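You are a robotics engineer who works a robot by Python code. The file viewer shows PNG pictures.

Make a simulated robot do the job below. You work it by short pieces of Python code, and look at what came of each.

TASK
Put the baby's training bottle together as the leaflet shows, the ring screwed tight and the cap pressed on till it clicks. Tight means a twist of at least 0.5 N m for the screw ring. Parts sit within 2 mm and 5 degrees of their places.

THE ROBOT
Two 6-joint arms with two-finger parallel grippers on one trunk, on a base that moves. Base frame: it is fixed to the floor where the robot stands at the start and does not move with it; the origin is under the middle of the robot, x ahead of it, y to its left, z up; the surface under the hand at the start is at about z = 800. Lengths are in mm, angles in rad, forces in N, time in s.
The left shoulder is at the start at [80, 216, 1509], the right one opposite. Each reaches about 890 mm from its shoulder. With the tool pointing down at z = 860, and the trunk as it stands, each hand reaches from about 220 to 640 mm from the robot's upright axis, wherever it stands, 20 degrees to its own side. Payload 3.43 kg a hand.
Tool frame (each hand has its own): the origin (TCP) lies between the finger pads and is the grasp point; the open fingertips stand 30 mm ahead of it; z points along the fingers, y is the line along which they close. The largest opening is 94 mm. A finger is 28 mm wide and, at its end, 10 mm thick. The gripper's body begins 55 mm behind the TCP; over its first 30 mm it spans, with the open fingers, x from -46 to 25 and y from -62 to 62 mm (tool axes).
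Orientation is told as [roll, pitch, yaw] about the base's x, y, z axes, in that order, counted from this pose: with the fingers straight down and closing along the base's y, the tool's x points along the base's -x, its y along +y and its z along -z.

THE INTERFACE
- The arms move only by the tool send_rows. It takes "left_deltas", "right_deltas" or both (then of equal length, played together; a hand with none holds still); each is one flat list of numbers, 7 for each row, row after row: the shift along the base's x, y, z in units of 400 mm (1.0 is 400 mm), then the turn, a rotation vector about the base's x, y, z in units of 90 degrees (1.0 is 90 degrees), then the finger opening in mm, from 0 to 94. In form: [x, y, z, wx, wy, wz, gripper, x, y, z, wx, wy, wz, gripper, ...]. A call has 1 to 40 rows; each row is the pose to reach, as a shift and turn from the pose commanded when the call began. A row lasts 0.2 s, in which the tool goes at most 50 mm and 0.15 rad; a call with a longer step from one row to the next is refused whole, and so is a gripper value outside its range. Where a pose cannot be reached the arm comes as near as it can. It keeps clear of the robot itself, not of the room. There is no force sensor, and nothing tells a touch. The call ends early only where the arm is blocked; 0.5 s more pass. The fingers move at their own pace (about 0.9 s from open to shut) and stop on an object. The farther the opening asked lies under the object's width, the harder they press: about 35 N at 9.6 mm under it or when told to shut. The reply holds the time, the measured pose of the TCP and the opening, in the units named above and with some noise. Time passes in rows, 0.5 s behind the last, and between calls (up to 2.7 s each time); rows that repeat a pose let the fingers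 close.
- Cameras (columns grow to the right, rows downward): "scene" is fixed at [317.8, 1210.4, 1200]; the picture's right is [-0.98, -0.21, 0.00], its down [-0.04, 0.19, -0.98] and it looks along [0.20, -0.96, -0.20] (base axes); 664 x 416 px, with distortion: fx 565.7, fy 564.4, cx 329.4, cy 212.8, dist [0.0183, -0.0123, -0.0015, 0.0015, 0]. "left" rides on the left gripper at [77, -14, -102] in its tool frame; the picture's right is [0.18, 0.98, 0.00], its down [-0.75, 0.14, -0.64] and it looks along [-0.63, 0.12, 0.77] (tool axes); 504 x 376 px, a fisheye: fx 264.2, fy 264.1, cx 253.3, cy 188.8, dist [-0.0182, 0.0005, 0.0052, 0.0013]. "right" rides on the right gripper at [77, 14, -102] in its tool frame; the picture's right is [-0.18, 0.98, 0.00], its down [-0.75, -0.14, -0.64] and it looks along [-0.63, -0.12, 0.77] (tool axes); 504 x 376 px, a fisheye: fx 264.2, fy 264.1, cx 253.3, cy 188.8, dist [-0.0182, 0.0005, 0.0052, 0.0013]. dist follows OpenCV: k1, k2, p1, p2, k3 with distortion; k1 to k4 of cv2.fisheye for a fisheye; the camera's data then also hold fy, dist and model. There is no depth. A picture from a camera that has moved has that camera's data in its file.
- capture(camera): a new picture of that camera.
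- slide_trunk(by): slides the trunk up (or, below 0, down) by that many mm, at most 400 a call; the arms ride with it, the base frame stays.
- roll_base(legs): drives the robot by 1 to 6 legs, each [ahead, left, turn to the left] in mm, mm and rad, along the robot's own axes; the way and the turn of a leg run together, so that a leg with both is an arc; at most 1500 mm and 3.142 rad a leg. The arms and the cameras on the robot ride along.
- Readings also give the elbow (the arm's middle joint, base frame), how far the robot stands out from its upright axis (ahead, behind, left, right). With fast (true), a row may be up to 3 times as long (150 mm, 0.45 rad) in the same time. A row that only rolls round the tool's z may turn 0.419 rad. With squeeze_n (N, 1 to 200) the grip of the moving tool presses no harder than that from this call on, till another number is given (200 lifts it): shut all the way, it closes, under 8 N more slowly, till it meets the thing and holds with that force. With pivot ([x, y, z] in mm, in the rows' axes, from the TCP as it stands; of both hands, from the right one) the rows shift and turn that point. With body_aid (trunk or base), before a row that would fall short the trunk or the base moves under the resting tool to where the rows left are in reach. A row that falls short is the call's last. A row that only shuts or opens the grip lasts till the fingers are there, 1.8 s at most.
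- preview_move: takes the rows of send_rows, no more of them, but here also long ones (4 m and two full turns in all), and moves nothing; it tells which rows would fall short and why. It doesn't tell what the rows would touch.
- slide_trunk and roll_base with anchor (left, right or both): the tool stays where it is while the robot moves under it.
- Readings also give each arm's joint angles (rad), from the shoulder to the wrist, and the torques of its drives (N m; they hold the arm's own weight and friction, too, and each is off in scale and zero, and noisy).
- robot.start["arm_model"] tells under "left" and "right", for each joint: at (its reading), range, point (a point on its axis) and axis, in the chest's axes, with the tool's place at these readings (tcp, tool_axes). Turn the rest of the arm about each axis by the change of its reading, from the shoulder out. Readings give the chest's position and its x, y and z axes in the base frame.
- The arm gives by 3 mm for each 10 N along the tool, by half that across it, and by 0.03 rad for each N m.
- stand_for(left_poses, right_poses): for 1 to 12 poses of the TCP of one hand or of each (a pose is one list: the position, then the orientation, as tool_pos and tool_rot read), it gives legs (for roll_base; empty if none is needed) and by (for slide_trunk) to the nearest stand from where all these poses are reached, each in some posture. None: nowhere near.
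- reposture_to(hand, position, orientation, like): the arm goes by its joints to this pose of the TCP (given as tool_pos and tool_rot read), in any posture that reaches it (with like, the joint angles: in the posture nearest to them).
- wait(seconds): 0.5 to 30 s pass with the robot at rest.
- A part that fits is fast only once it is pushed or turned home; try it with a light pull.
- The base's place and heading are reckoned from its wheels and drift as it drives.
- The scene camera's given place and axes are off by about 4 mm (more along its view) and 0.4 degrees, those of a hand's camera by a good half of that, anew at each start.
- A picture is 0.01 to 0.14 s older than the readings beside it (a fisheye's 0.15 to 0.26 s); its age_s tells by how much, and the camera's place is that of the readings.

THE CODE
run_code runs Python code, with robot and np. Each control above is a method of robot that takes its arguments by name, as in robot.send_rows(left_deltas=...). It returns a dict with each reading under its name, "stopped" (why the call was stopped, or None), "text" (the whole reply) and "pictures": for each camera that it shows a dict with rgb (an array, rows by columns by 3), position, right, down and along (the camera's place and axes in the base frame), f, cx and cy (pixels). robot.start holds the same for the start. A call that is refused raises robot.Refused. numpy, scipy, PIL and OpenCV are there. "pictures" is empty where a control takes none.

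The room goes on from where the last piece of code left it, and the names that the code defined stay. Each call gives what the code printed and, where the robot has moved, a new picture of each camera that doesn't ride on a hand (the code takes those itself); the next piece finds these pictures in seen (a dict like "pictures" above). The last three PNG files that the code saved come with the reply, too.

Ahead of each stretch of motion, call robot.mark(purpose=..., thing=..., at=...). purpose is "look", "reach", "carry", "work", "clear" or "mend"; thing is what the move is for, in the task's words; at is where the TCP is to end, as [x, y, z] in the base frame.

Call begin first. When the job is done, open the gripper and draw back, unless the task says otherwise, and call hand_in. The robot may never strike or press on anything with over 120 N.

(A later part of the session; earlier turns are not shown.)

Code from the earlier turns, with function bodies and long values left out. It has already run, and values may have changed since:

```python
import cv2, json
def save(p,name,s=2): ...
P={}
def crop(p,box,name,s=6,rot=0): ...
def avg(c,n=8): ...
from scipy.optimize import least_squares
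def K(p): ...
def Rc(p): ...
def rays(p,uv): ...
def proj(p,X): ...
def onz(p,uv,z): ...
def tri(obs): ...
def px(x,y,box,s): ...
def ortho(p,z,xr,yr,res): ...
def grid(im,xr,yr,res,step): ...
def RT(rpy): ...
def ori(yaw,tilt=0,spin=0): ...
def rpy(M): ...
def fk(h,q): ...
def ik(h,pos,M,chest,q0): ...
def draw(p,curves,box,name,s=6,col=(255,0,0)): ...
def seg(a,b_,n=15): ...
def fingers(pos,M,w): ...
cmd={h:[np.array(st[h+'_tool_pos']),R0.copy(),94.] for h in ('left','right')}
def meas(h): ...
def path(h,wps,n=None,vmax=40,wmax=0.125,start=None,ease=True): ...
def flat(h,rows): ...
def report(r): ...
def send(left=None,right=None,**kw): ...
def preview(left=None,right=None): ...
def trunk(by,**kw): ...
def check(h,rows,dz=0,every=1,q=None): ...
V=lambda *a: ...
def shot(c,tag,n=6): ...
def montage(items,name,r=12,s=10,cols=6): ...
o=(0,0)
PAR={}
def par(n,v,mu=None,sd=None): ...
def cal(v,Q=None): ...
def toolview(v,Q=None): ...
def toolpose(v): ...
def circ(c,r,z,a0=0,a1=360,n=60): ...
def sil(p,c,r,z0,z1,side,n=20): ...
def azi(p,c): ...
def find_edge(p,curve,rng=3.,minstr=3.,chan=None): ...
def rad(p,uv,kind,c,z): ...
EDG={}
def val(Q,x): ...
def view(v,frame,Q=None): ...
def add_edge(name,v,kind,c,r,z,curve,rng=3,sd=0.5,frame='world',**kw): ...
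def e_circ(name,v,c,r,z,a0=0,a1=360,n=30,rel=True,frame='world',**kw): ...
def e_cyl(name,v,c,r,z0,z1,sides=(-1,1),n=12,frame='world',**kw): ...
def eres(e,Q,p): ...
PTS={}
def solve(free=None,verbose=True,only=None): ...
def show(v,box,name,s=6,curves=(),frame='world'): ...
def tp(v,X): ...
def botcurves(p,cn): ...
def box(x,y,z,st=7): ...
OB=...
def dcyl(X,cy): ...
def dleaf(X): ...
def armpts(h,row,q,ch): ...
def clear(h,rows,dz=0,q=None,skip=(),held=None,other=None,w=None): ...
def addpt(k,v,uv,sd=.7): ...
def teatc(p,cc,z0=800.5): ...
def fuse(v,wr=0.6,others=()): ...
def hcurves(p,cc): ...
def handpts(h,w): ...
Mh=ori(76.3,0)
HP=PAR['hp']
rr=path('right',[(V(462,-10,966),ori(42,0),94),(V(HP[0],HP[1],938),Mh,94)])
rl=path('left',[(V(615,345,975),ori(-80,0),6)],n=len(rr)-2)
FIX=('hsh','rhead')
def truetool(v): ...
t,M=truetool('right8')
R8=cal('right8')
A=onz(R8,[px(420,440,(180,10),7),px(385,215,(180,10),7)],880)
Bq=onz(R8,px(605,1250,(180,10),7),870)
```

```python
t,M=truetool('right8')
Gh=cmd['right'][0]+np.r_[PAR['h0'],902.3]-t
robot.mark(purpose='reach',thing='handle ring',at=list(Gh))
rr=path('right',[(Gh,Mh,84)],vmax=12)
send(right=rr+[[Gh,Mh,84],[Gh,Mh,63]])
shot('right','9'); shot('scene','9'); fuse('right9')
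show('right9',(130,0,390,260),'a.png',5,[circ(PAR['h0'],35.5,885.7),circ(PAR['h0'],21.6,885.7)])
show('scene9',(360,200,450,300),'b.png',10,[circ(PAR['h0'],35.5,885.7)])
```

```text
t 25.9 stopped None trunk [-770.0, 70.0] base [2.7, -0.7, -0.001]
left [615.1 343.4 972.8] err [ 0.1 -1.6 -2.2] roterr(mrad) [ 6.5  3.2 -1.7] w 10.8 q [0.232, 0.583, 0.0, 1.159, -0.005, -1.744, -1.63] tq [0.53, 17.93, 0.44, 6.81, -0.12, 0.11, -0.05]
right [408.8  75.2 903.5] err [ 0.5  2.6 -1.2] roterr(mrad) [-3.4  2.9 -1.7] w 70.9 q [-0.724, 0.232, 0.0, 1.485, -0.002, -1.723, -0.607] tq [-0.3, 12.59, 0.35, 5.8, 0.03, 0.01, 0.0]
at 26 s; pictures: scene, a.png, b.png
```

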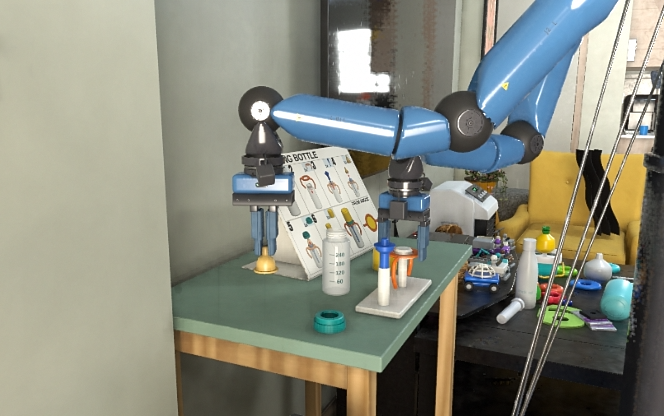

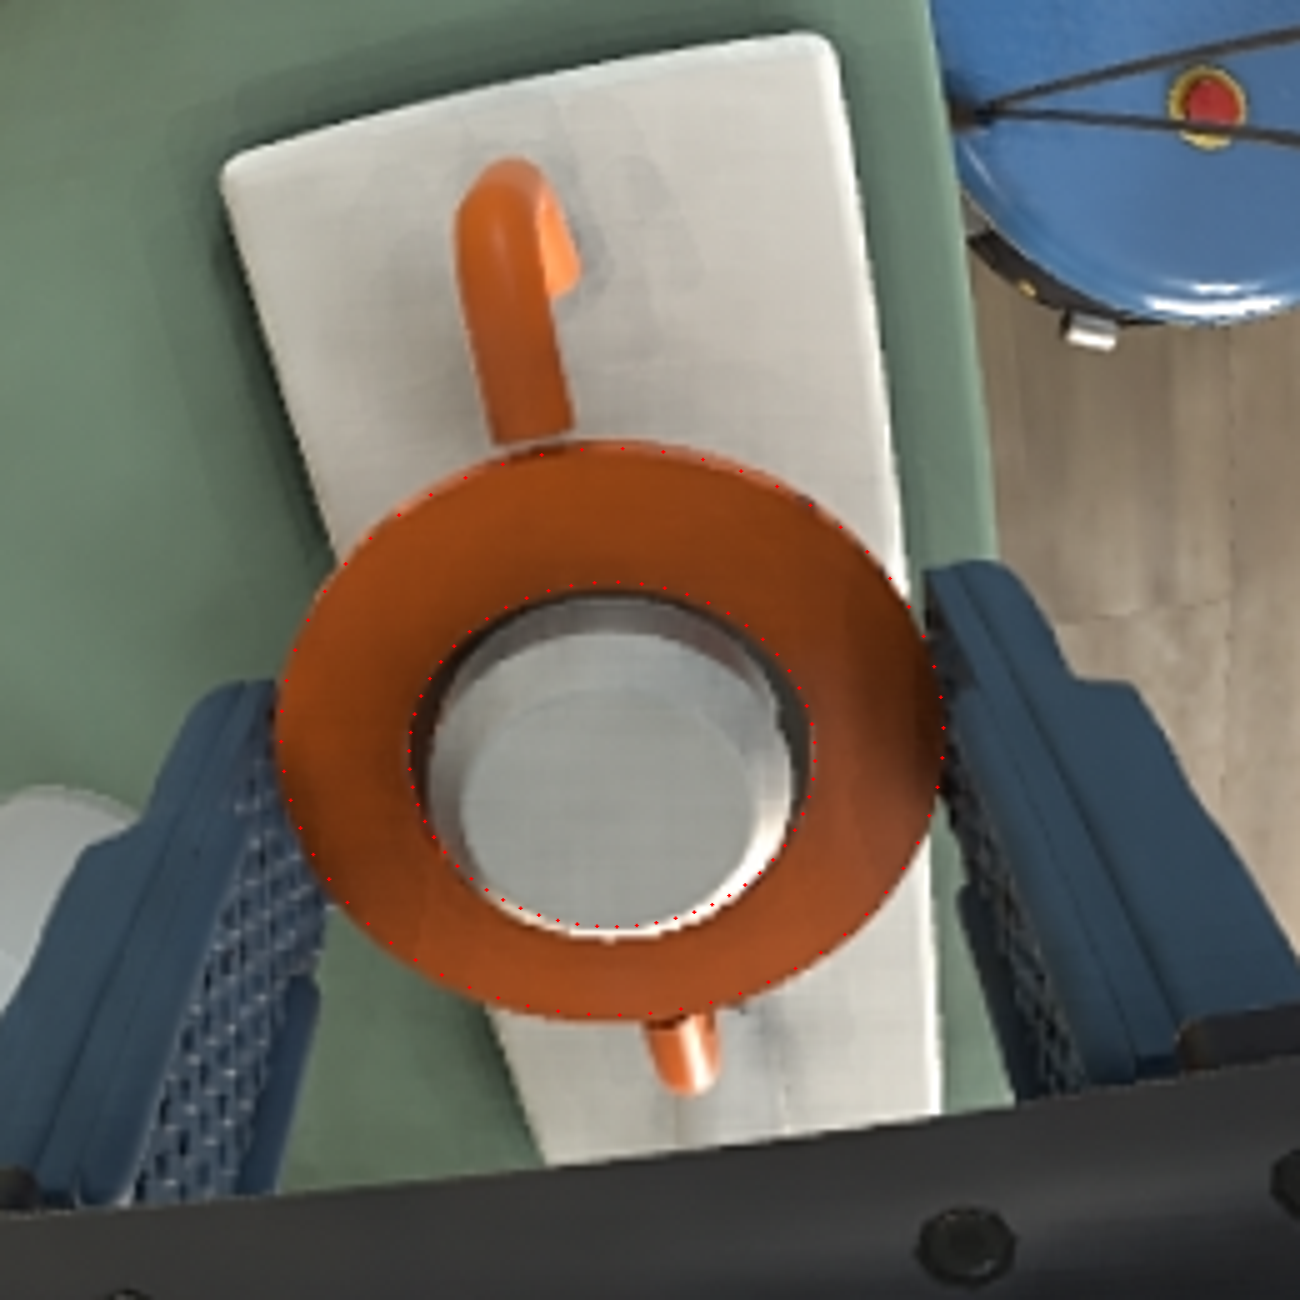

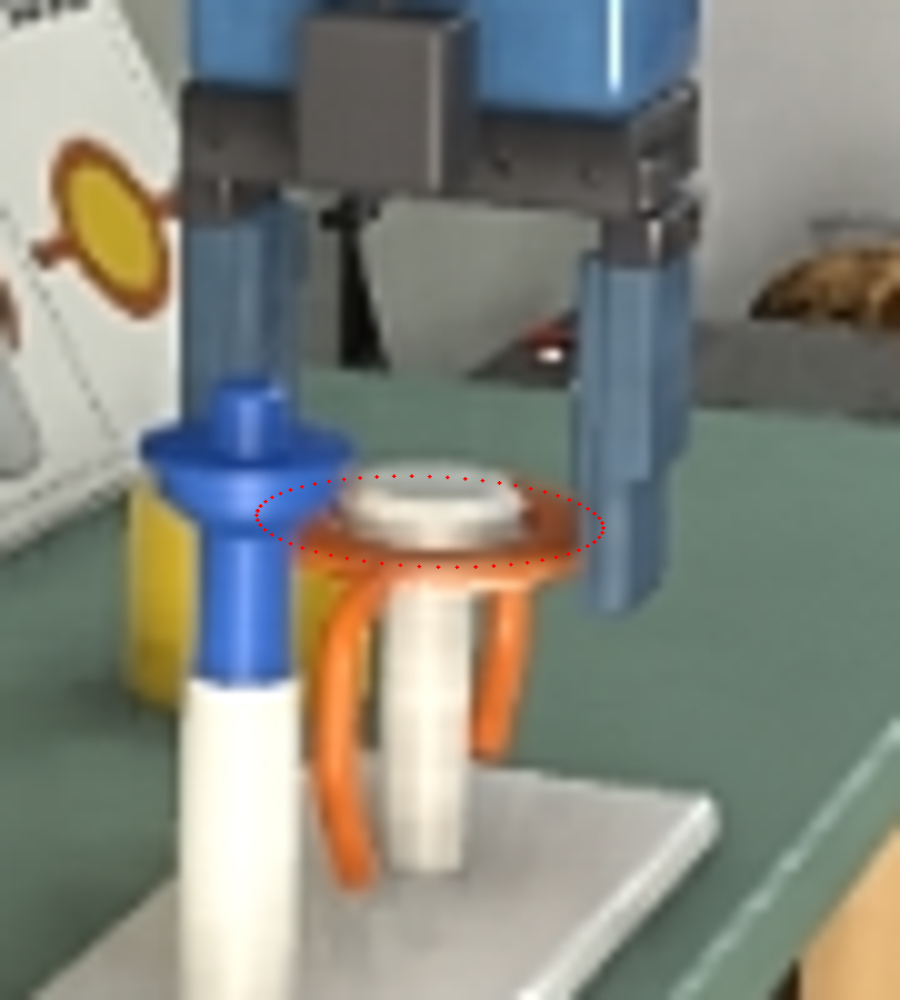

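```python
e_circ('h_r9far','right9','h0','rh','zh1',115,245,24,rng=3)
e_circ('h_r9near1','right9','h0','rh','zh0',20,60,8,rng=2); e_circ('h_r9near2','right9','h0','rh','zh0',-60,-20,8,rng=2)
OB['hpost']=[(408,73,26,876,882),(408,73,19,882,894),(408,73,9,800,880)]
hl=np.vstack([seg([36,0,20],[54,0,28],5),seg([54,0,28],[56,0,60],7),seg([56,0,60],[44,0,82],6)])
heldh=np.vstack([circ((0,0),35.5,18,n=24),circ((0,0),35.5,22,n=24)]+[hl*[s_,1,1]+d_ for s_ in (-1,1) for d_ in ([4,0,0],[-4,0,0],[0,4,0],[0,-4,0],[0,0,3])])
B=PAR['bot2']; OB['bottle']=[(*B,30,800,912),(*B,22,912,933)]
Mp=ori(-21,0); c0=cmd['right'][0]
rr=path('right',[(c0+V(0,0,22),Mh,63),(V(416,73,968),ori(66,0),63),(V(475,80,1018),ori(24,0),63),(V(B[0]-3,B[1]-2,1022),ori(-17,0),63),(V(B[0],B[1]-1.5,1000),Mp,63),(V(B[0],B[1]-1.5,976),Mp,63)],vmax=32)
clear('right',rr[3:],held=heldh,w=71); preview(right=rr)
for r_ in rr: print(r_[0],np.degrees(rpy(r_[1])))
```

```text
right 16 rows {'bottle': (1.0, 7), 'vent': (31.3, 0), 'hpost': (12.6, 0), 'ik': (-0.0, 15)} q4min 64 q6min -115 q7 -24..55
19 rows: every row is in reach
[408.3  72.6 911.7] [ 0.   0.  76.3]
[408.3  72.6 929.9] [ 0.   0.  76.1]
[411.4  72.7 953.2] [ 0.   0.  71.9]
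[416.8  73.1 969.9] [ 0.   0.  64.9]
[423.5  73.6 982. ] [ 0.   0.  57.9]
[432.1  74.4 992.8] [ 0.   0.  51.1]
[ 442.    75.5 1002.2] [ 0.   0.  44.5]
[ 452.6   76.8 1009.6] [ 0.  0. 38.]
[ 463.4   78.2 1015. ] [ 0.   0.  31.4]
[ 473.9   79.8 1017.9] [ 0.   0.  24.7]
[ 484.9   82.2 1019. ] [ 0.   0.  17.8]
[ 497.4   85.8 1020. ] [ 0.   0.  10.8]
[ 510.2   90.1 1020.8] [0.  0.  3.8]
[ 522.3   94.3 1021.4] [ 0.   0.  -3.1]
[ 532.5   97.8 1021.8] [ 0.   0.  -9.8]
[ 539.6   99.9 1022. ] [  0.    0.  -16.2]
[ 543.2  100.5 1001.8] [  0.    0.  -20.9]
[543.2 100.5 983. ] [  0.    0.  -21.1]
[543.2 100.5 976. ] [  0.   0. -21.]
at 26 s; pictures: scene
```

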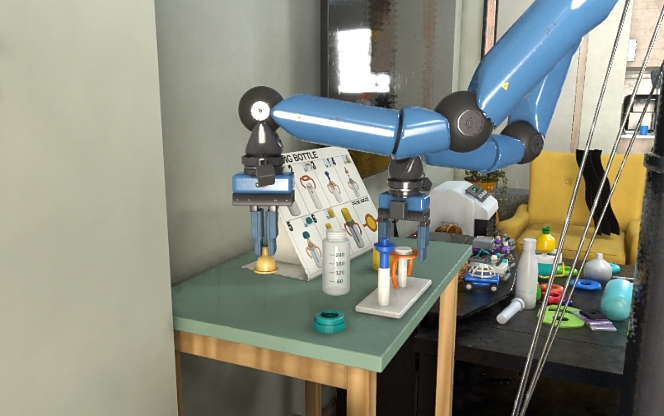

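```python
rr=path('right',[(c0+V(0,0,22),Mh,63),(V(416,73,968),ori(71,0),63),(V(468,78,1012),ori(54,0),63),(V(512,90,1038),ori(26,0),63),(V(B[0]-2,B[1]-2,1028),ori(-4,0),63),(V(B[0],B[1]-1.5,998),ori(-19,0),63),(V(B[0],B[1]-1.5,976),Mp,63)],vmax=32)
clear('right',rr[2:],held=heldh,w=71); clear('right',rr[2:-5],held=heldh,w=71); preview(right=rr)
```

```text
right 19 rows {'bottle': (9.2, 6), 'vent': (28.6, 0), 'hpost': (13.9, 0), 'table': (68.5, 0), 'ik': (-0.0, 18)} q4min 64 q6min -115 q7 -33..55
right 14 rows {'bottle': (9.2, 6), 'vent': (28.6, 0), 'hpost': (13.9, 0), 'table': (68.5, 0), 'ik': (-0.0, 13)} q4min 72 q6min -115 q7 -33..35
21 rows: every row is in reach
at 26 s; pictures: scene
```

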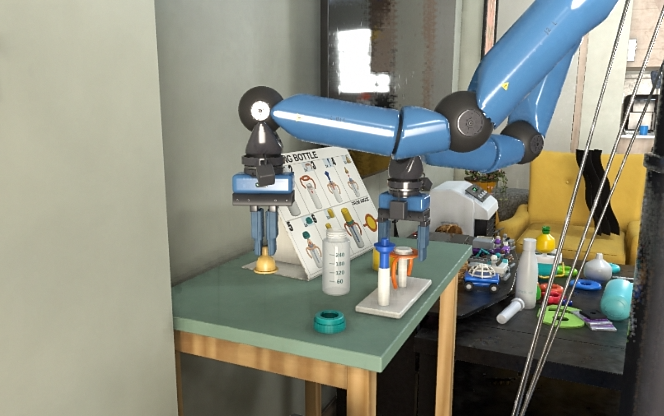

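```python
robot.mark(purpose='carry',thing='handle ring',at=[float(B[0]),float(B[1]),934])
send(right=rr)
shot('right','10'); shot('scene','10',10); fuse('right10')
t,M=toolpose('right10'); print(t)
def inw(X,v): t,M=truetool(v); return np.array(X)@M.T+t
hc_=[circ((0,0),35.5,17.6),circ((0,0),21.6,17.6)]
show('right10',(130,0,390,260),'a.png',5,botcurves(cal('right10'),'bot2')+[inw(x,'right10') for x in hc_])
show('scene10',(295,195,385,300),'b.png',11,botcurves(cal('scene10'),'bot2')+[inw(x,'right10') for x in hc_])
```

```text
t 30.4 stopped None trunk [-770.0, 70.0] base [2.7, -0.7, -0.001]
left [615.4 343.5 972.5] err [ 0.4 -1.5 -2.5] roterr(mrad) [ 6.5  3.2 -1.7] w 10.8 q [0.232, 0.583, 0.0, 1.159, -0.005, -1.744, -1.63] tq [0.39, 17.27, 0.15, 6.93, -0.09, 0.01, -0.07]
right [543.3  99.8 974.1] err [ 0.1 -0.7 -1.9] roterr(mrad) [2.2 0.2 2.5] w 70.9 q [-0.597, 0.618, 0.0, 1.101, 0.002, -1.717, 0.963] tq [-0.53, 19.24, 0.33, 6.13, 0.1, 0.12, 0.0]
[543.7  99.3 974.4]
at 30 s; pictures: scene, a.png, b.png
```

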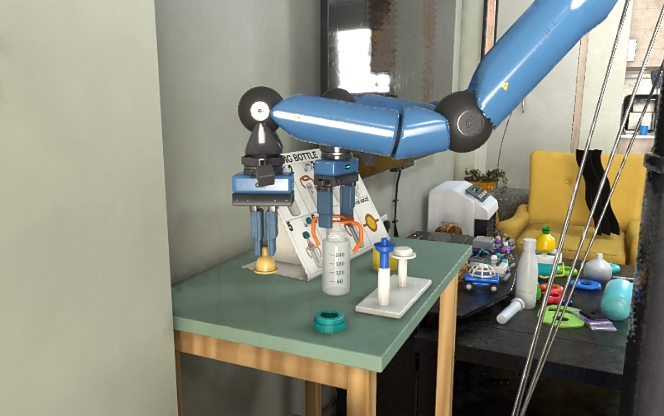

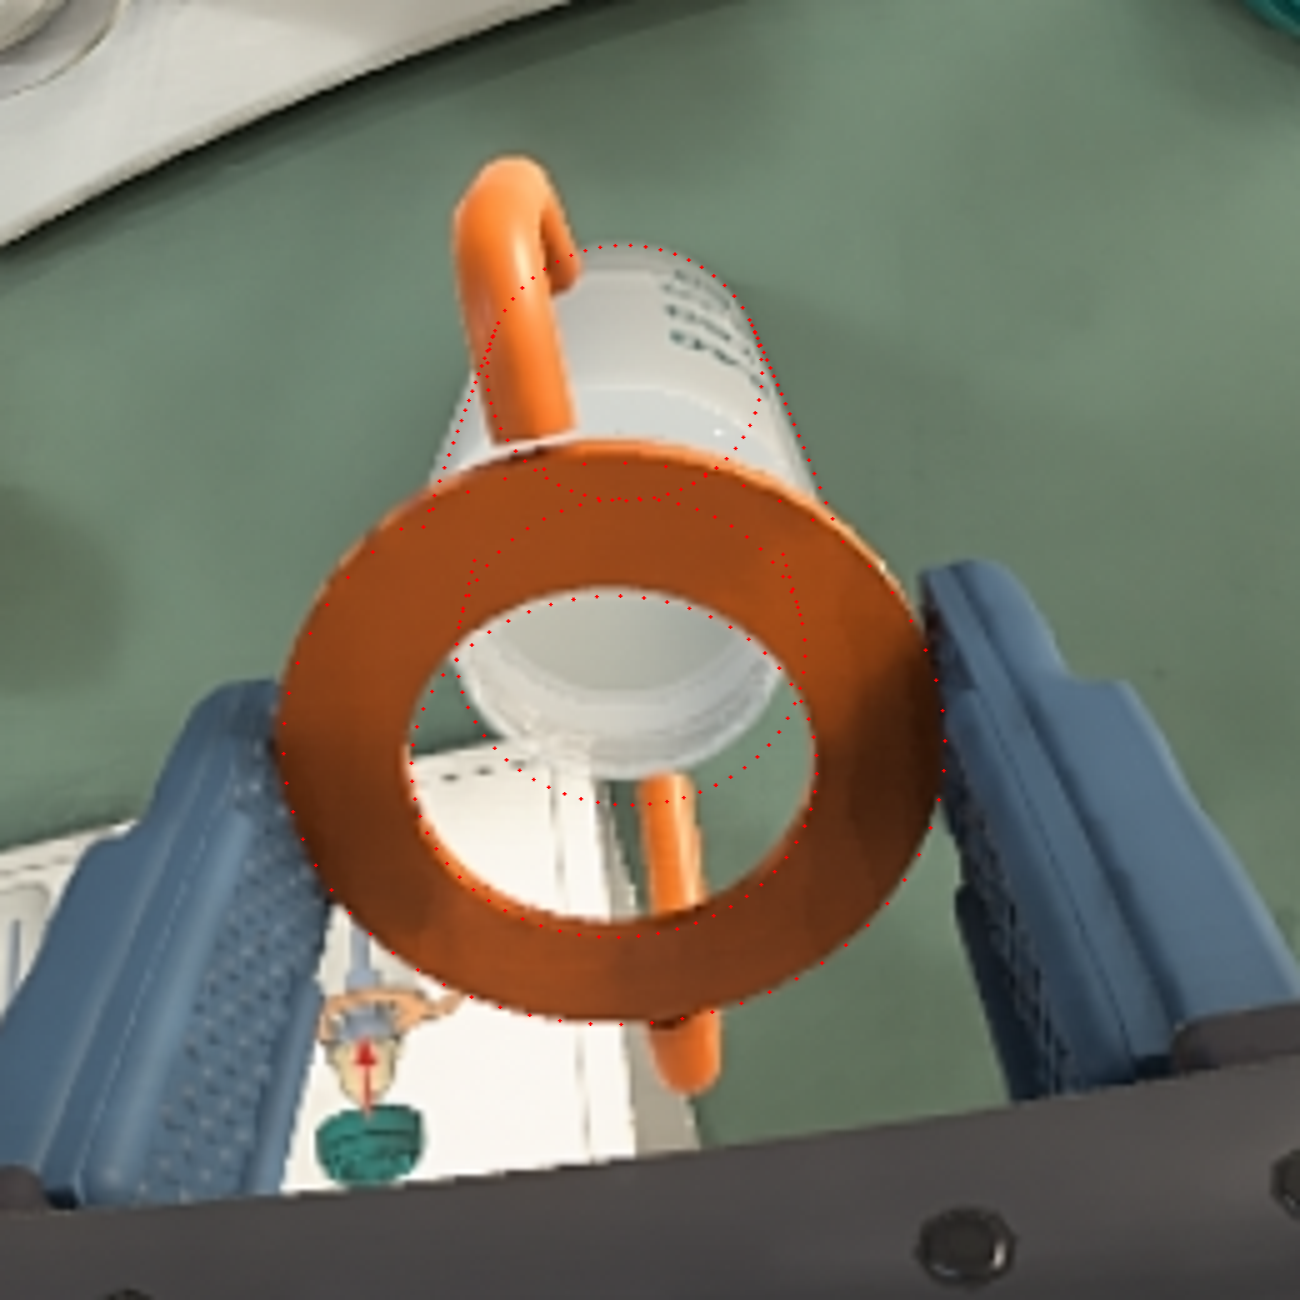

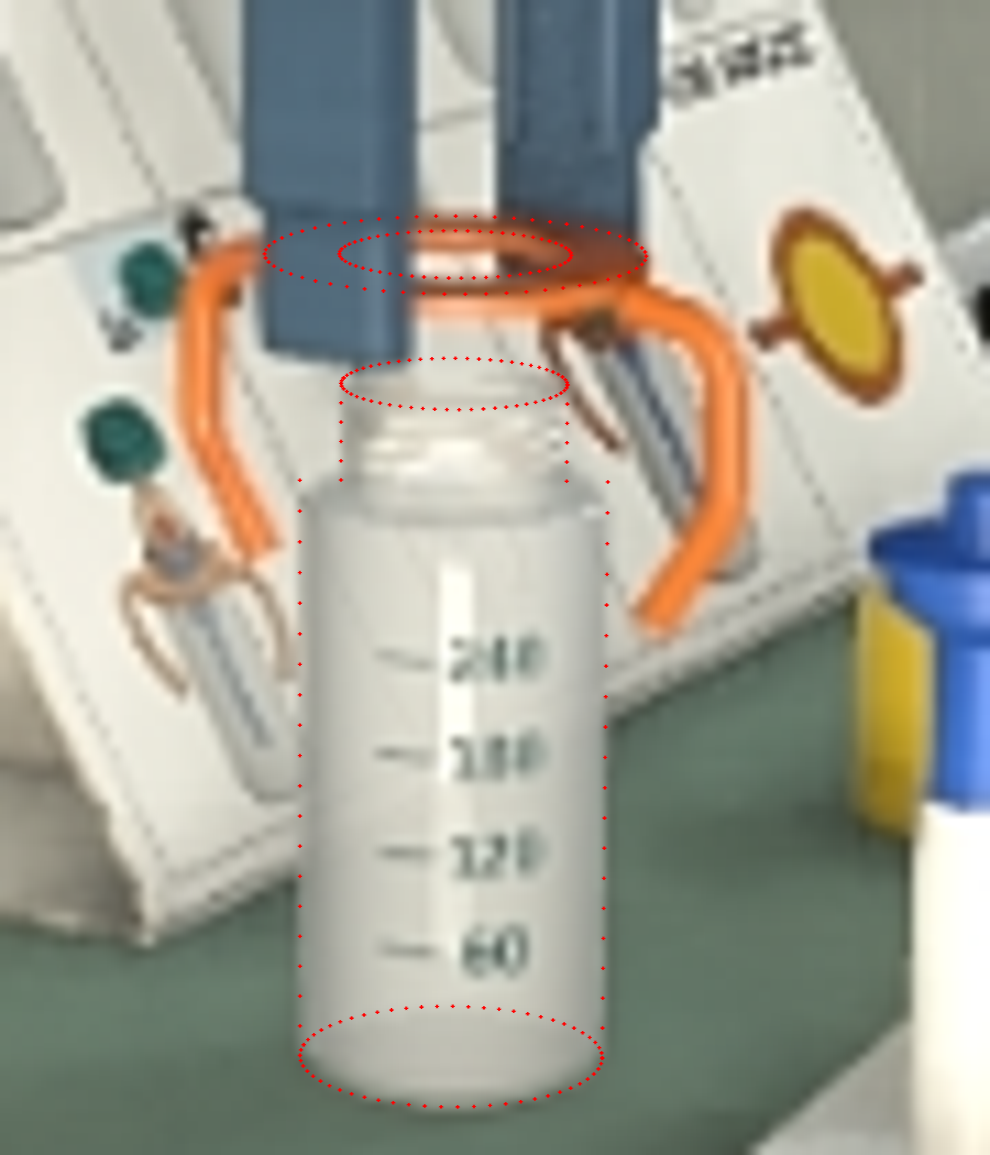

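```python
def enh(v,box,name,s,curves=(),lo=None,hi=None,frame='world'):
    p=dict(view(v,frame)); im=p['rgb'].astype(float); sub=im[box[1]:box[3],box[0]:box[2]]
    lo=np.percentile(sub,1) if lo is None else lo; hi=np.percentile(sub,99.5) if hi is None else hi
    p['rgb']=np.clip((im-lo)/(hi-lo)*255,0,255).astype(np.uint8); draw(p,curves,box,name,s)
B=PAR['bot2']
enh('right10',(200,105,305,195),'a.png',12,[],lo=110,hi=255)
enh('left2',(215,115,305,175),'b.png',14,[circ(PAR['bot0'],20,932.6),sil(cal('left2'),PAR['bot0'],20,912,932.6,1),sil(cal('left2'),PAR['bot0'],20,912,932.6,-1)])
enh('left5',(0,170,90,275),'c.png',11,[circ(B,20,932.6),circ(B,20,912)])
```

```text
at 30 s; pictures: a.png, b.png, c.png
```

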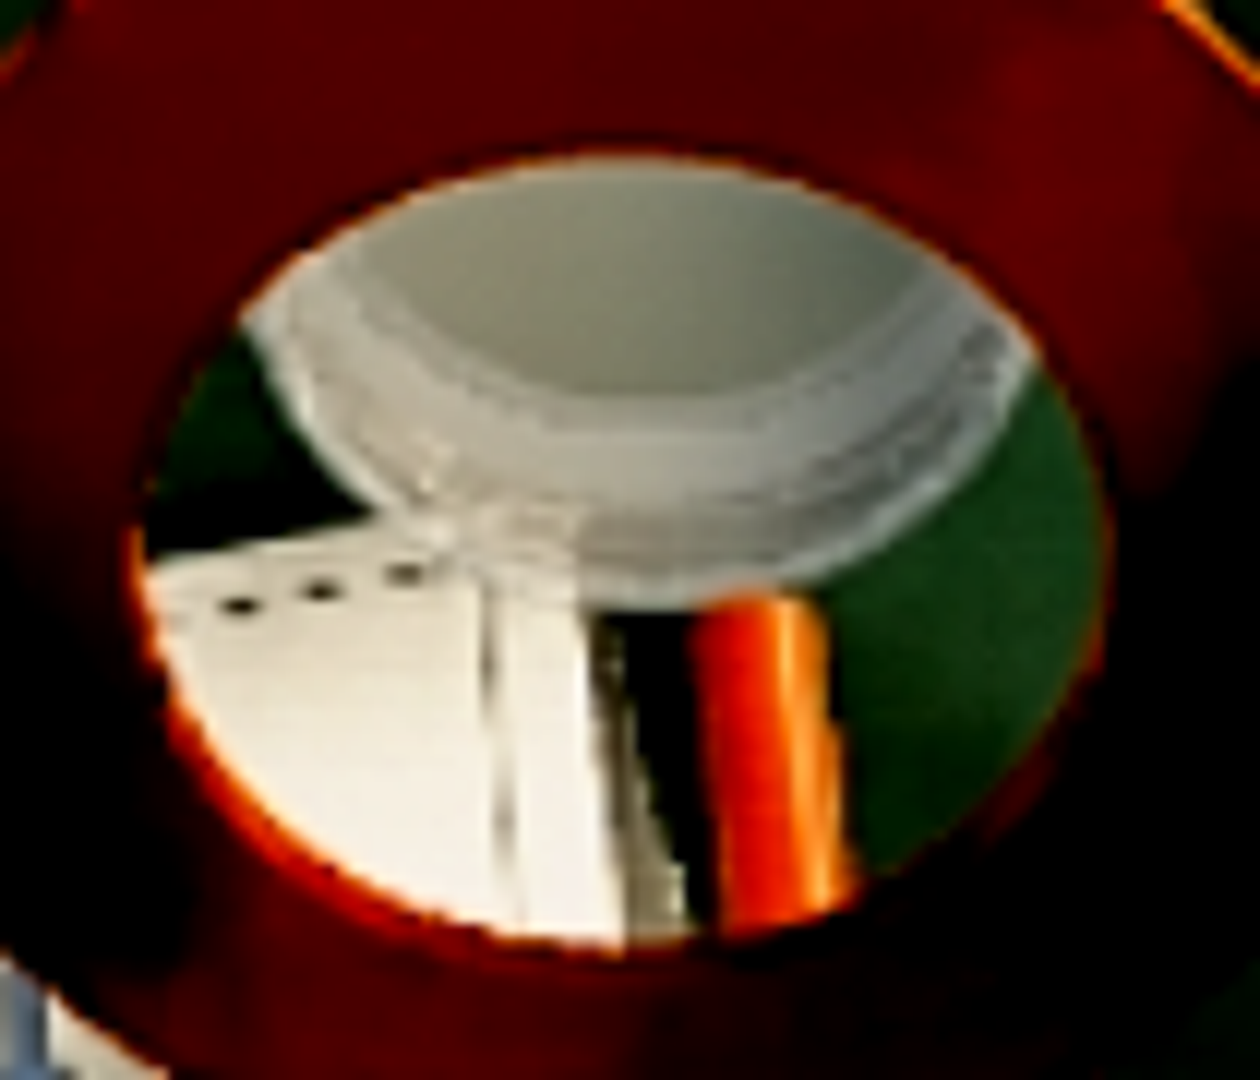

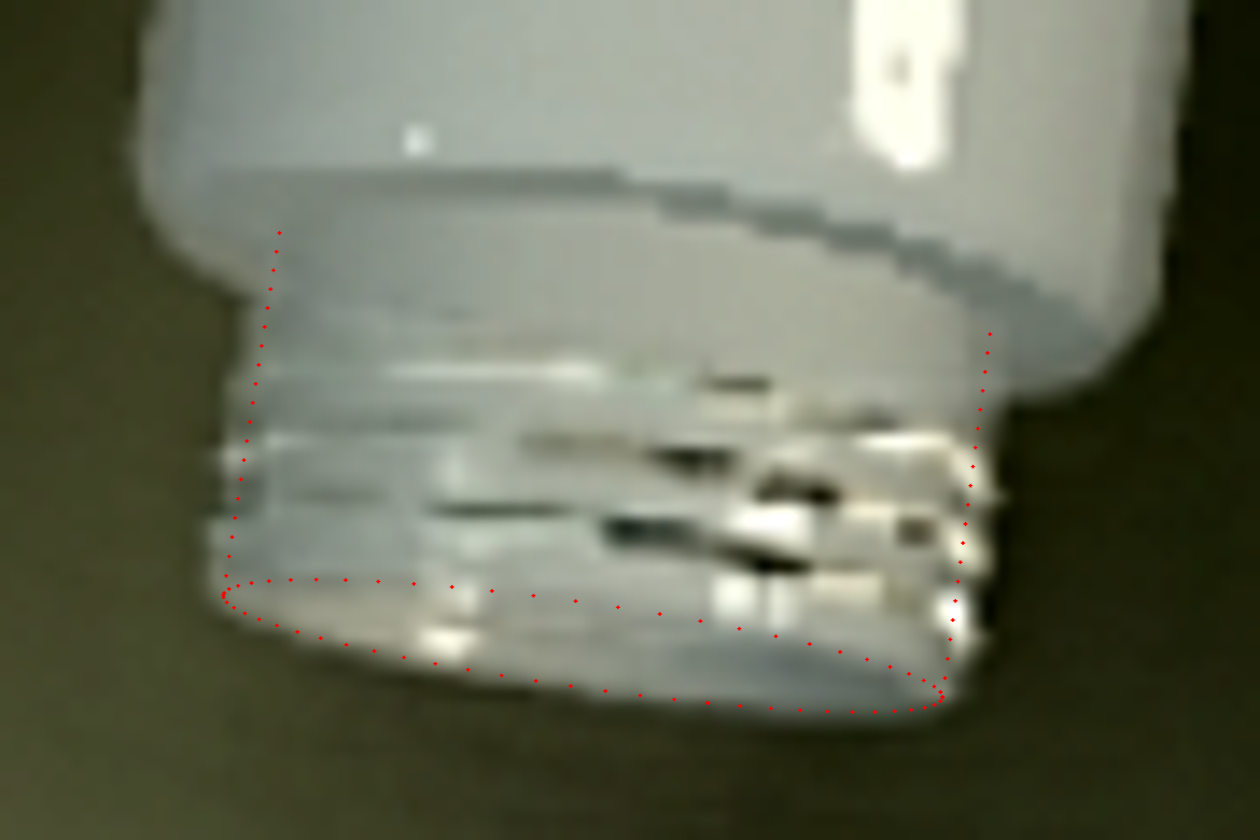

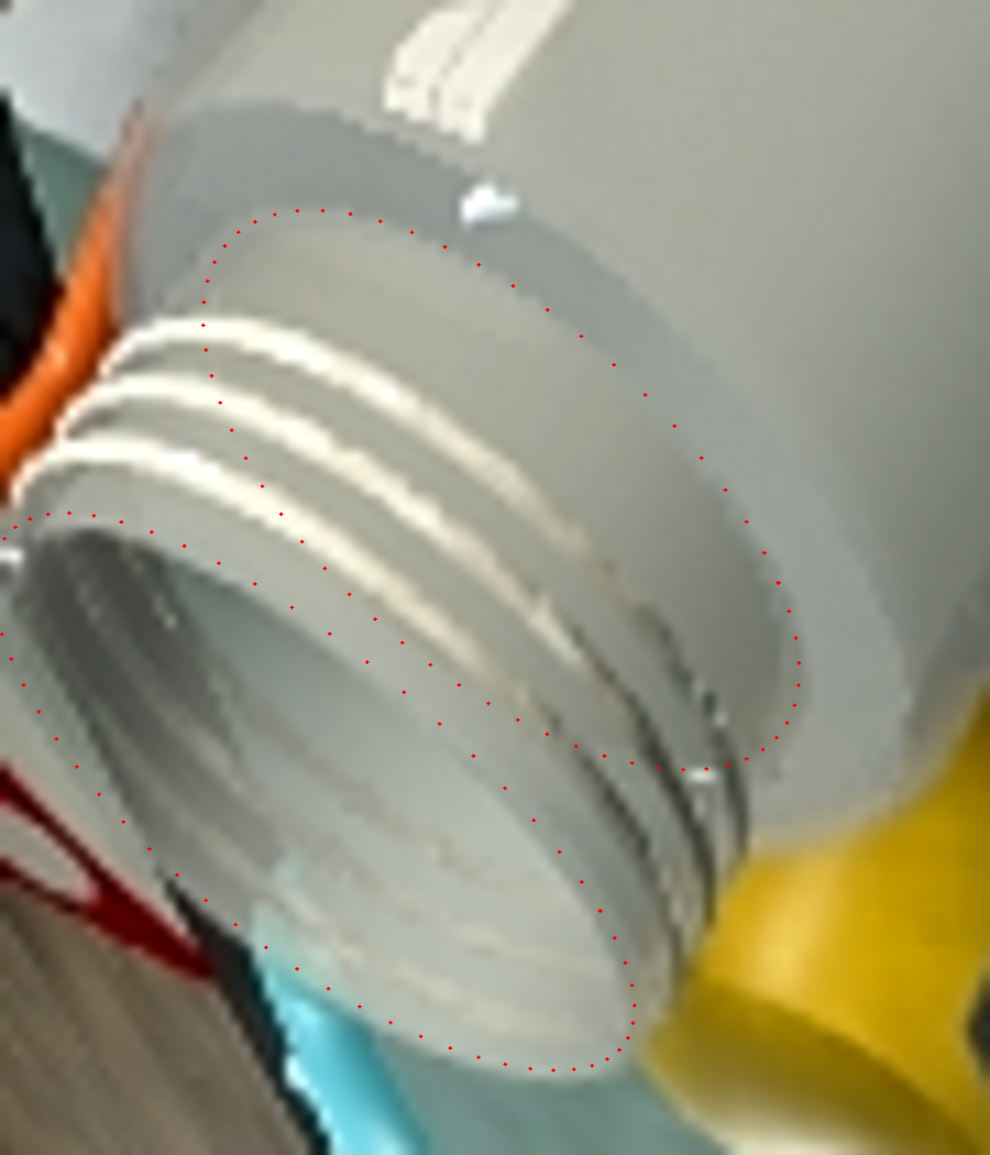

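```python
par('rrim',[20.3])
for k in ('b0topleft2','b0topscene1','b2topl5'): EDG[k]['r']='rrim'
par('hT',[0.3,0]); par('hTz',[17.6]); par('hth',[3.8],sd=[.5])
zlo=lambda Q:Q['hTz'][0]+Q['hth'][0]
e_circ('hT_far','right10','hT','rh','hTz',118,242,24,rng=2.5,frame='tool')
e_circ('hT_n1','right10','hT','rh',zlo,20,55,8,rng=2.5,frame='tool'); e_circ('hT_n2','right10','hT','rh',zlo,-55,-20,8,rng=2.5,frame='tool')
e_circ('hT_in','right10','hT','rhi','hTz',-70,70,20,rng=2.5,frame='tool')
e_circ('hT_in2','right10','hT','rhi',zlo,115,245,20,rng=2.5,frame='tool')
# neck seen through the hole
R10=cal('right10'); cc=onz(R10,[px(x,y,(200,105),12) for x,y in ((250,335),(300,445),(370,508),(640,607),(880,555),(960,480),(1030,375))],932.6)
f=least_squares(lambda x:np.hypot(*(cc[:,:2]-x[:2]).T)-x[2],[*B,20]); print('rim',f.x,f.fun)
a=azi(R10,B)
add_edge('b2rimR','right10','circ','bot2','rrim','hb',circ(f.x[:2],f.x[2],932.6,a+120,a+250,30),rng=1.5,minstr=6)
e_cyl('b2r10','right10','bot2','rb',825,895,rng=2.5,n=14)
e_circ('b2botr10','right10','bot2','rbb','zt',0,60,10,sd=1.2)
def heldw(v,cn,zf):
    def f(Q):
        pw=cal(v,Q); pt=toolview(v,Q); M=Rc(pw)@Rc(pt).T; return pw['position']-M@pt['position']+M@np.r_[Q[cn],val(Q,zf)]
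    return f
show('right10',(180,30,330,220),'a.png',7)
```

```text
rim [539.7 102.6  20.5] [ 0.   0.2 -0.3 -0.2  0.4 -0.1 -0.1]
at 30 s; pictures: a.png
```

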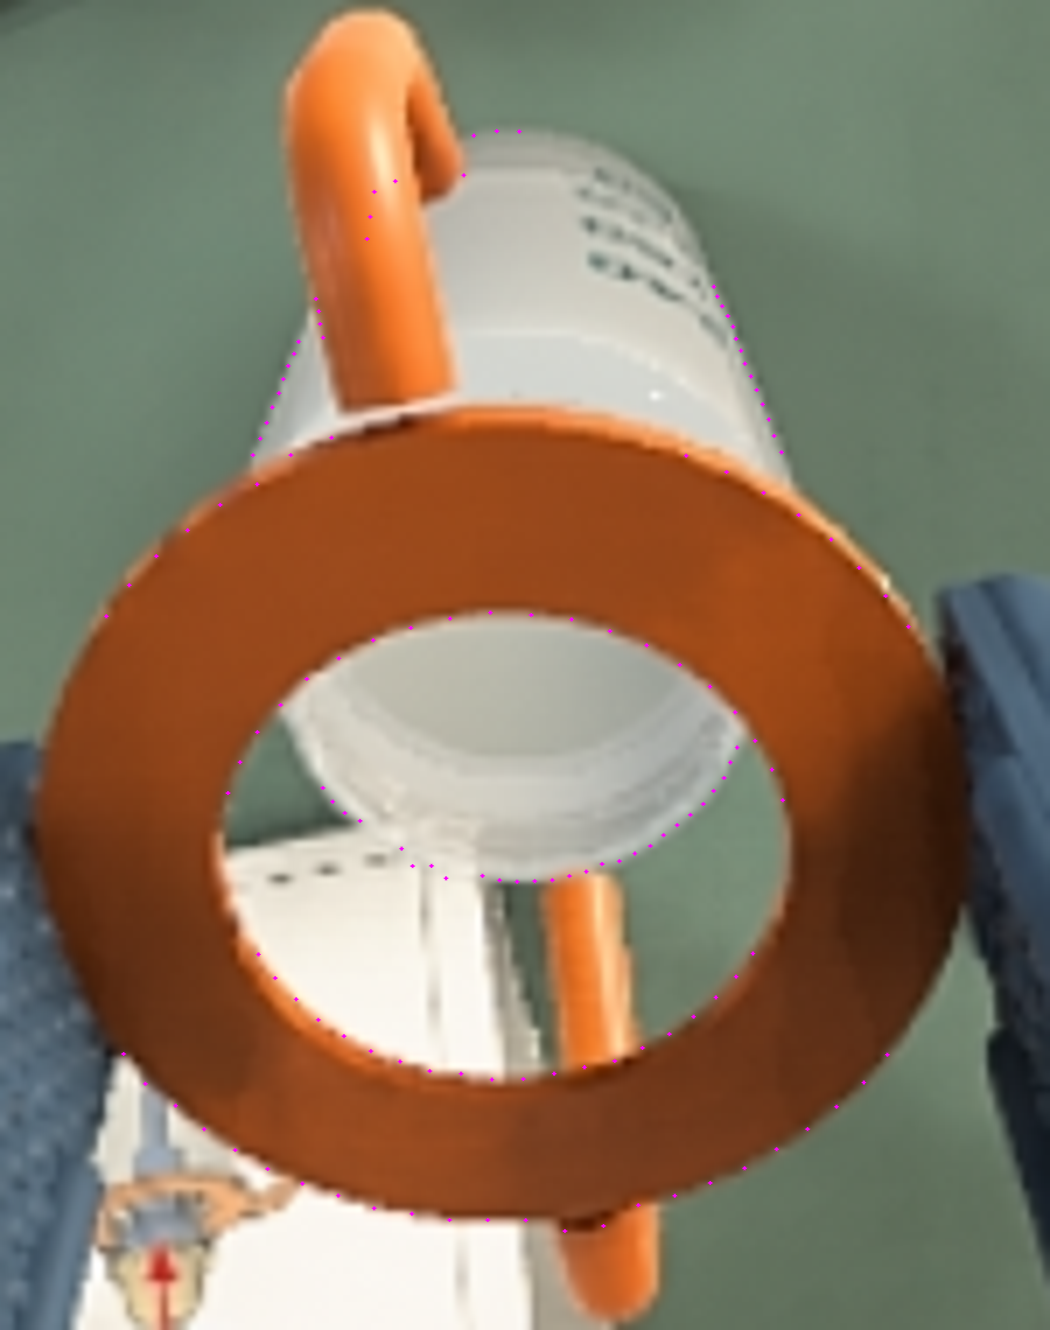

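```python
EDG.pop('b2botr10')
e_circ('b2botr10','right10','bot2','rbb','zt',-65,5,10,sd=1.0)
for k in ('b2r101','b2r10-1'):
    e=EDG[k]; m=~((e['uv'][:,0]<250)&(e['uv'][:,1]<78)); e['uv']=e['uv'][m]; e['g']=e['g'][m]
d=np.abs(P['scene10']['rgb'].astype(float)-P['scene5']['rgb']).mean(2)
def shift(v1,v2,box):
    a=cv2.cvtColor(P[v1]['rgb'],cv2.COLOR_RGB2GRAY)[box[1]:box[3],box[0]:box[2]].astype(np.float32); b_=cv2.cvtColor(P[v2]['rgb'],cv2.COLOR_RGB2GRAY)[box[1]:box[3],box[0]:box[2]].astype(np.float32)
    w=np.eye(2,3,dtype=np.float32); cc_,w=cv2.findTransformECC(a,b_,w,cv2.MOTION_TRANSLATION,(3,100,1e-6),None,1); return np.round(w[:,2].astype(float),2).tolist(),round(cc_,3)
print('bottle shift',shift('scene5','scene10',(318,258,354,298)),'ring',shift('scene5','scene10',(308,305,352,338)))
par('hx',[54.]); par('hr',[4.],sd=[.3])
def hpos(v,s_):
    def f(Q):
        pw=cal(v,Q); pt=toolview(v,Q); M=Rc(pw)@Rc(pt).T; return (pw['position']-M@pt['position']+M@np.r_[Q['hT']+[s_*Q['hx'][0],0],45])[:2]
    return f
for s_ in (-1,1): e_cyl('hs10_%d'%s_,'scene10',hpos('right10',s_),'hr',920,937,n=5,rng=2,chan=(1,0,-1))
hz=lambda Q:heldw('right10','hT',zlo)(Q)[2]; hz1=lambda Q:heldw('right10','hT','hTz')(Q)[2]; hxy=lambda Q:heldw('right10','hT','hTz')(Q)[:2]
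e_circ('hs10lo','scene10',hxy,'rh',hz,-28,5,6,rng=1.5,chan=(1,0,-1)); e_circ('hs10up','scene10',hxy,'rh',hz1,168,190,5,rng=1.5)
PTS['sf10']=('scene10','world',lambda Q:(lambda pw,pt:(lambda M:pw['position']-M@pt['position']+M@V(0,45.4,29.5))(Rc(pw)@Rc(pt).T))(cal('right10',Q),toolview('right10',Q)),px(330,358,(295,195),11),.5)
show('scene10',(295,195,385,300),'b.png',11)
solve(free=[n for n in PAR if n not in FIX])
for v in P:
    if 'v_'+v in PAR: print(v,PAR['v_'+v])
print('ring world',heldw('right10','hT',zlo)(PAR),'bottle',PAR['bot2'])
```

```text
bottle shift ([-0.01, -0.03], 0.99) ring ([0.02, -0.12], 0.943)
  pt ringscene1 [-0.2  1.1]
  pt ringright0 [0.1 1.1]
  pt sf10 [-1.  -0.1]
  edge b0neck1 4 med -0.12 sd 0.65
  edge b1right4-1 6 med 0.39 sd 0.76
  edge b1bots4 12 med -0.63 sd 0.08
  edge tf_l4 20 med 0.15 sd 0.83
  edge tn_s11 4 med -0.43 sd 0.12
  edge tf_r4 12 med -0.15 sd 0.61
  edge b1botr4 12 med -0.56 sd 0.17
  edge hp_l41 10 med -0.01 sd 0.79
  edge b2r5-1 5 med 0.22 sd 0.65
  edge b2botl5 12 med 0.71 sd 1.24
  edge b2botr5 12 med 0.41 sd 1.03
  edge b2topl5 11 med 0.26 sd 0.84
  edge h_r9near1 8 med 0.16 sd 0.69
  edge hT_n2 8 med -0.05 sd 0.60
  edge b2rimR 27 med -0.53 sd 0.42
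  edge b2botr10 10 med 0.44 sd 1.41
  edge hs10lo 4 med 0.74 sd 0.01
c_scene [-4.  -0.1 -8.9 -6.6  1.5  2.1] +- [2.  1.9 1.8 2.2 2.3 2.5]
c_left [-1.8  0.4  0.5 -0.6 -1.5 -4.1] +- [1.9 1.7 1.1 0.3 0.5 0.5]
c_right [-3.1  2.6 -2.8  0.8  0.1  2.7] +- [2.  1.7 1.3 0.3 0.5 0.5]
p_BL [615.2  52.  802.1] +- [0.6 0.7 0.8]
p_BR [ 478.8 -349.8  802.6] +- [1.1 3.5 3.5]
p_TL [ 754.5    7.5 1065.6] +- [3.1 5.  1.8]
p_TR [ 617.3 -391.2 1066.9] +- [3.  5.6 2. ]
p_foot [794.4  -9.4 802.9] +- [1.9 2.5 1.5]
p_ring [516.8 290.8 821.5] +- [0.7 0.8 1.3]
fing [13.7 13.6 29.6 47.7] +- [0.5 0.8 0.7 0.3]
scr [ 24.3 -64.   39.4  21.7] +- [0.8 0.7 0.6 0.3]
zt [800.8] +- [0.6]
bot0 [820.4 105.5] +- [0.7 0.7]
rb [28.7] +- [0.1]
rn [21.1] +- [0.2]
hb [931.8] +- [0.6]
rbb [27.3] +- [0.4]
cap0 [462.4 -84.2] +- [0.5 0.5]
rc [28.1] +- [0.3]
hc [844.9] +- [2.1]
bot1 [543.3 102.9] +- [0.3 0.5]
bot0b [820.9 104.6] +- [0.8 0.6]
teat0 [657.8 128.7] +- [0.4 0.5]
rtf [20.4] +- [0.2]
ztf [802.4] +- [1.2]
rnip [6.] +- [0.1]
ztip [841.3] +- [0.6]
hp [407.3  71.6] +- [0.7 1. ]
rhp [9.1] +- [0.2]
rh [35.7] +- [0.2]
zh0 [881.8] +- [0.6]
zh1 [885.6] +- [0.6]
bot2 [542.6 101.9] +- [0.4 0.4]
h0 [408.4  73.5] +- [0.4 0.4]
rhi [22.1] +- [0.1]
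p_rk1 [486.7 210.9 805.1] +- [1.5 1.3 2.1]
rrim [20.] +- [0.3]
hT [ 0.2 -0.3] +- [0.4 0.2]
hTz [18.] +- [0.6]
hth [3.6] +- [0.3]
hx [57.9] +- [0.4]
hr [4.1] +- [0.2]
left0 [ 0.2 -0.2  0.1 -0.1 -0.2 -0.2]
right0 [-0.2 -0.2  0.3 -0.1  0.1 -0.1]
left1 [-0.1  0.  -0.   0.   0.1  0.1]
left2 [ 0.5 -0.  -0.   0.  -0.8  0.1]
right2 [-0.2 -0.1 -0.2  0.   0.3  0.4]
left3 [-0.   0.1 -0.   0.1  0.   0.1]
left4 [ 0.  -0.4 -0.1 -0.   0.2 -0.7]
right4 [ 0.3 -0.1 -0.5 -0.1 -0.5  0.1]
left5 [-0.2  0.3  0.8 -0.5 -0.9  0.3]
right5 [ 0.2  0.2 -0.1  0.  -0.2 -0.2]
left6 [-0.  0.  0.  0. -0.  0.]
right7 [ 0. -0. -0. -0. -0.  0.]
left8 [-0.3 -0.2 -0.2 -0.2  0.3  0. ]
right8 [-0.3 -0.4 -0.2 -0.4  0.4 -0.4]
right9 [ 0.2  0.1  0.   0.1 -0.4  0.4]
right10 [-0.4  0.4  0.2  0.4  1.3 -0.5]
ring world [544.2  99.2 953.9] bottle [542.6 101.9]
at 30 s; pictures: b.png
```

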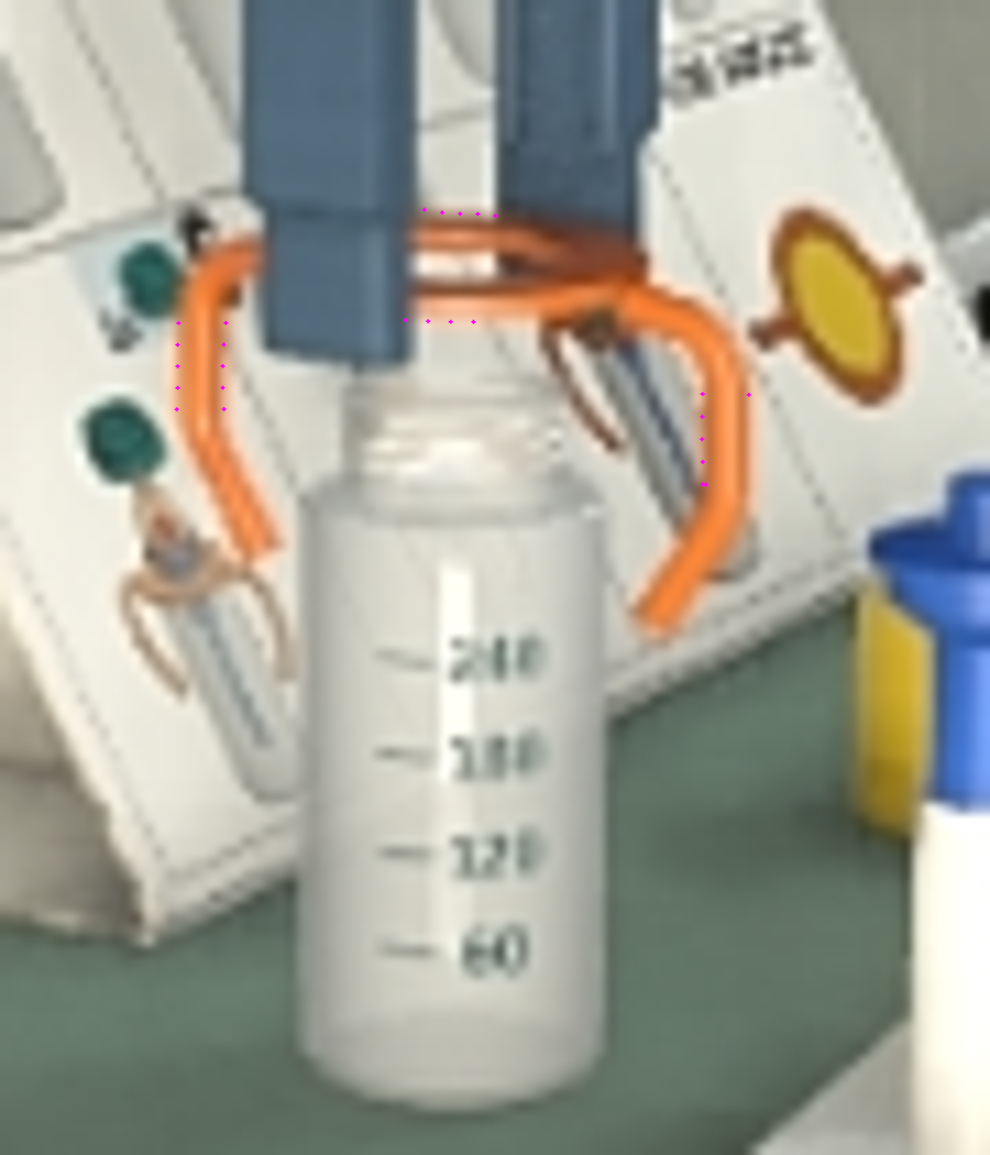

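```python
tgt=cmd['right'][0]+V(-1.9,2.8,935.3-953.9)
send(right=path('right',[(cmd['right'][0]+V(-1.7,2.5,-10),Mp,63),(tgt,Mp,63)],vmax=8))
shot('right','11'); shot('scene','11',10); fuse('right11')
print(toolpose('right11')[0]-toolpose('right10')[0])
show('right11',(180,30,330,220),'a.png',7,[circ(PAR['bot2'],20,931.8)])
show('scene11',(295,205,385,300),'b.png',11)
```

```text
t 31.5 stopped None trunk [-770.0, 70.0] base [2.7, -0.7, -0.001]
left [615.3 343.4 972.7] err [ 0.3 -1.6 -2.3] roterr(mrad) [ 6.5  3.2 -1.7] w 10.8 q [0.232, 0.583, 0.0, 1.159, -0.005, -1.744, -1.63] tq [0.62, 17.99, 0.21, 6.63, -0.08, -0.02, -0.08]
right [541.7 103.9 955.5] err [ 0.4  0.6 -1.9] roterr(mrad) [ 4.1 -0.5  2.5] w 70.9 q [-0.606, 0.621, 0.0, 1.038, 0.002, -1.656, 0.969] tq [-0.46, 18.09, 0.27, 6.23, 0.09, 0.11, 0.03]
[ -1.6   4.2 -18.3]
at 32 s; pictures: scene, a.png, b.png
```

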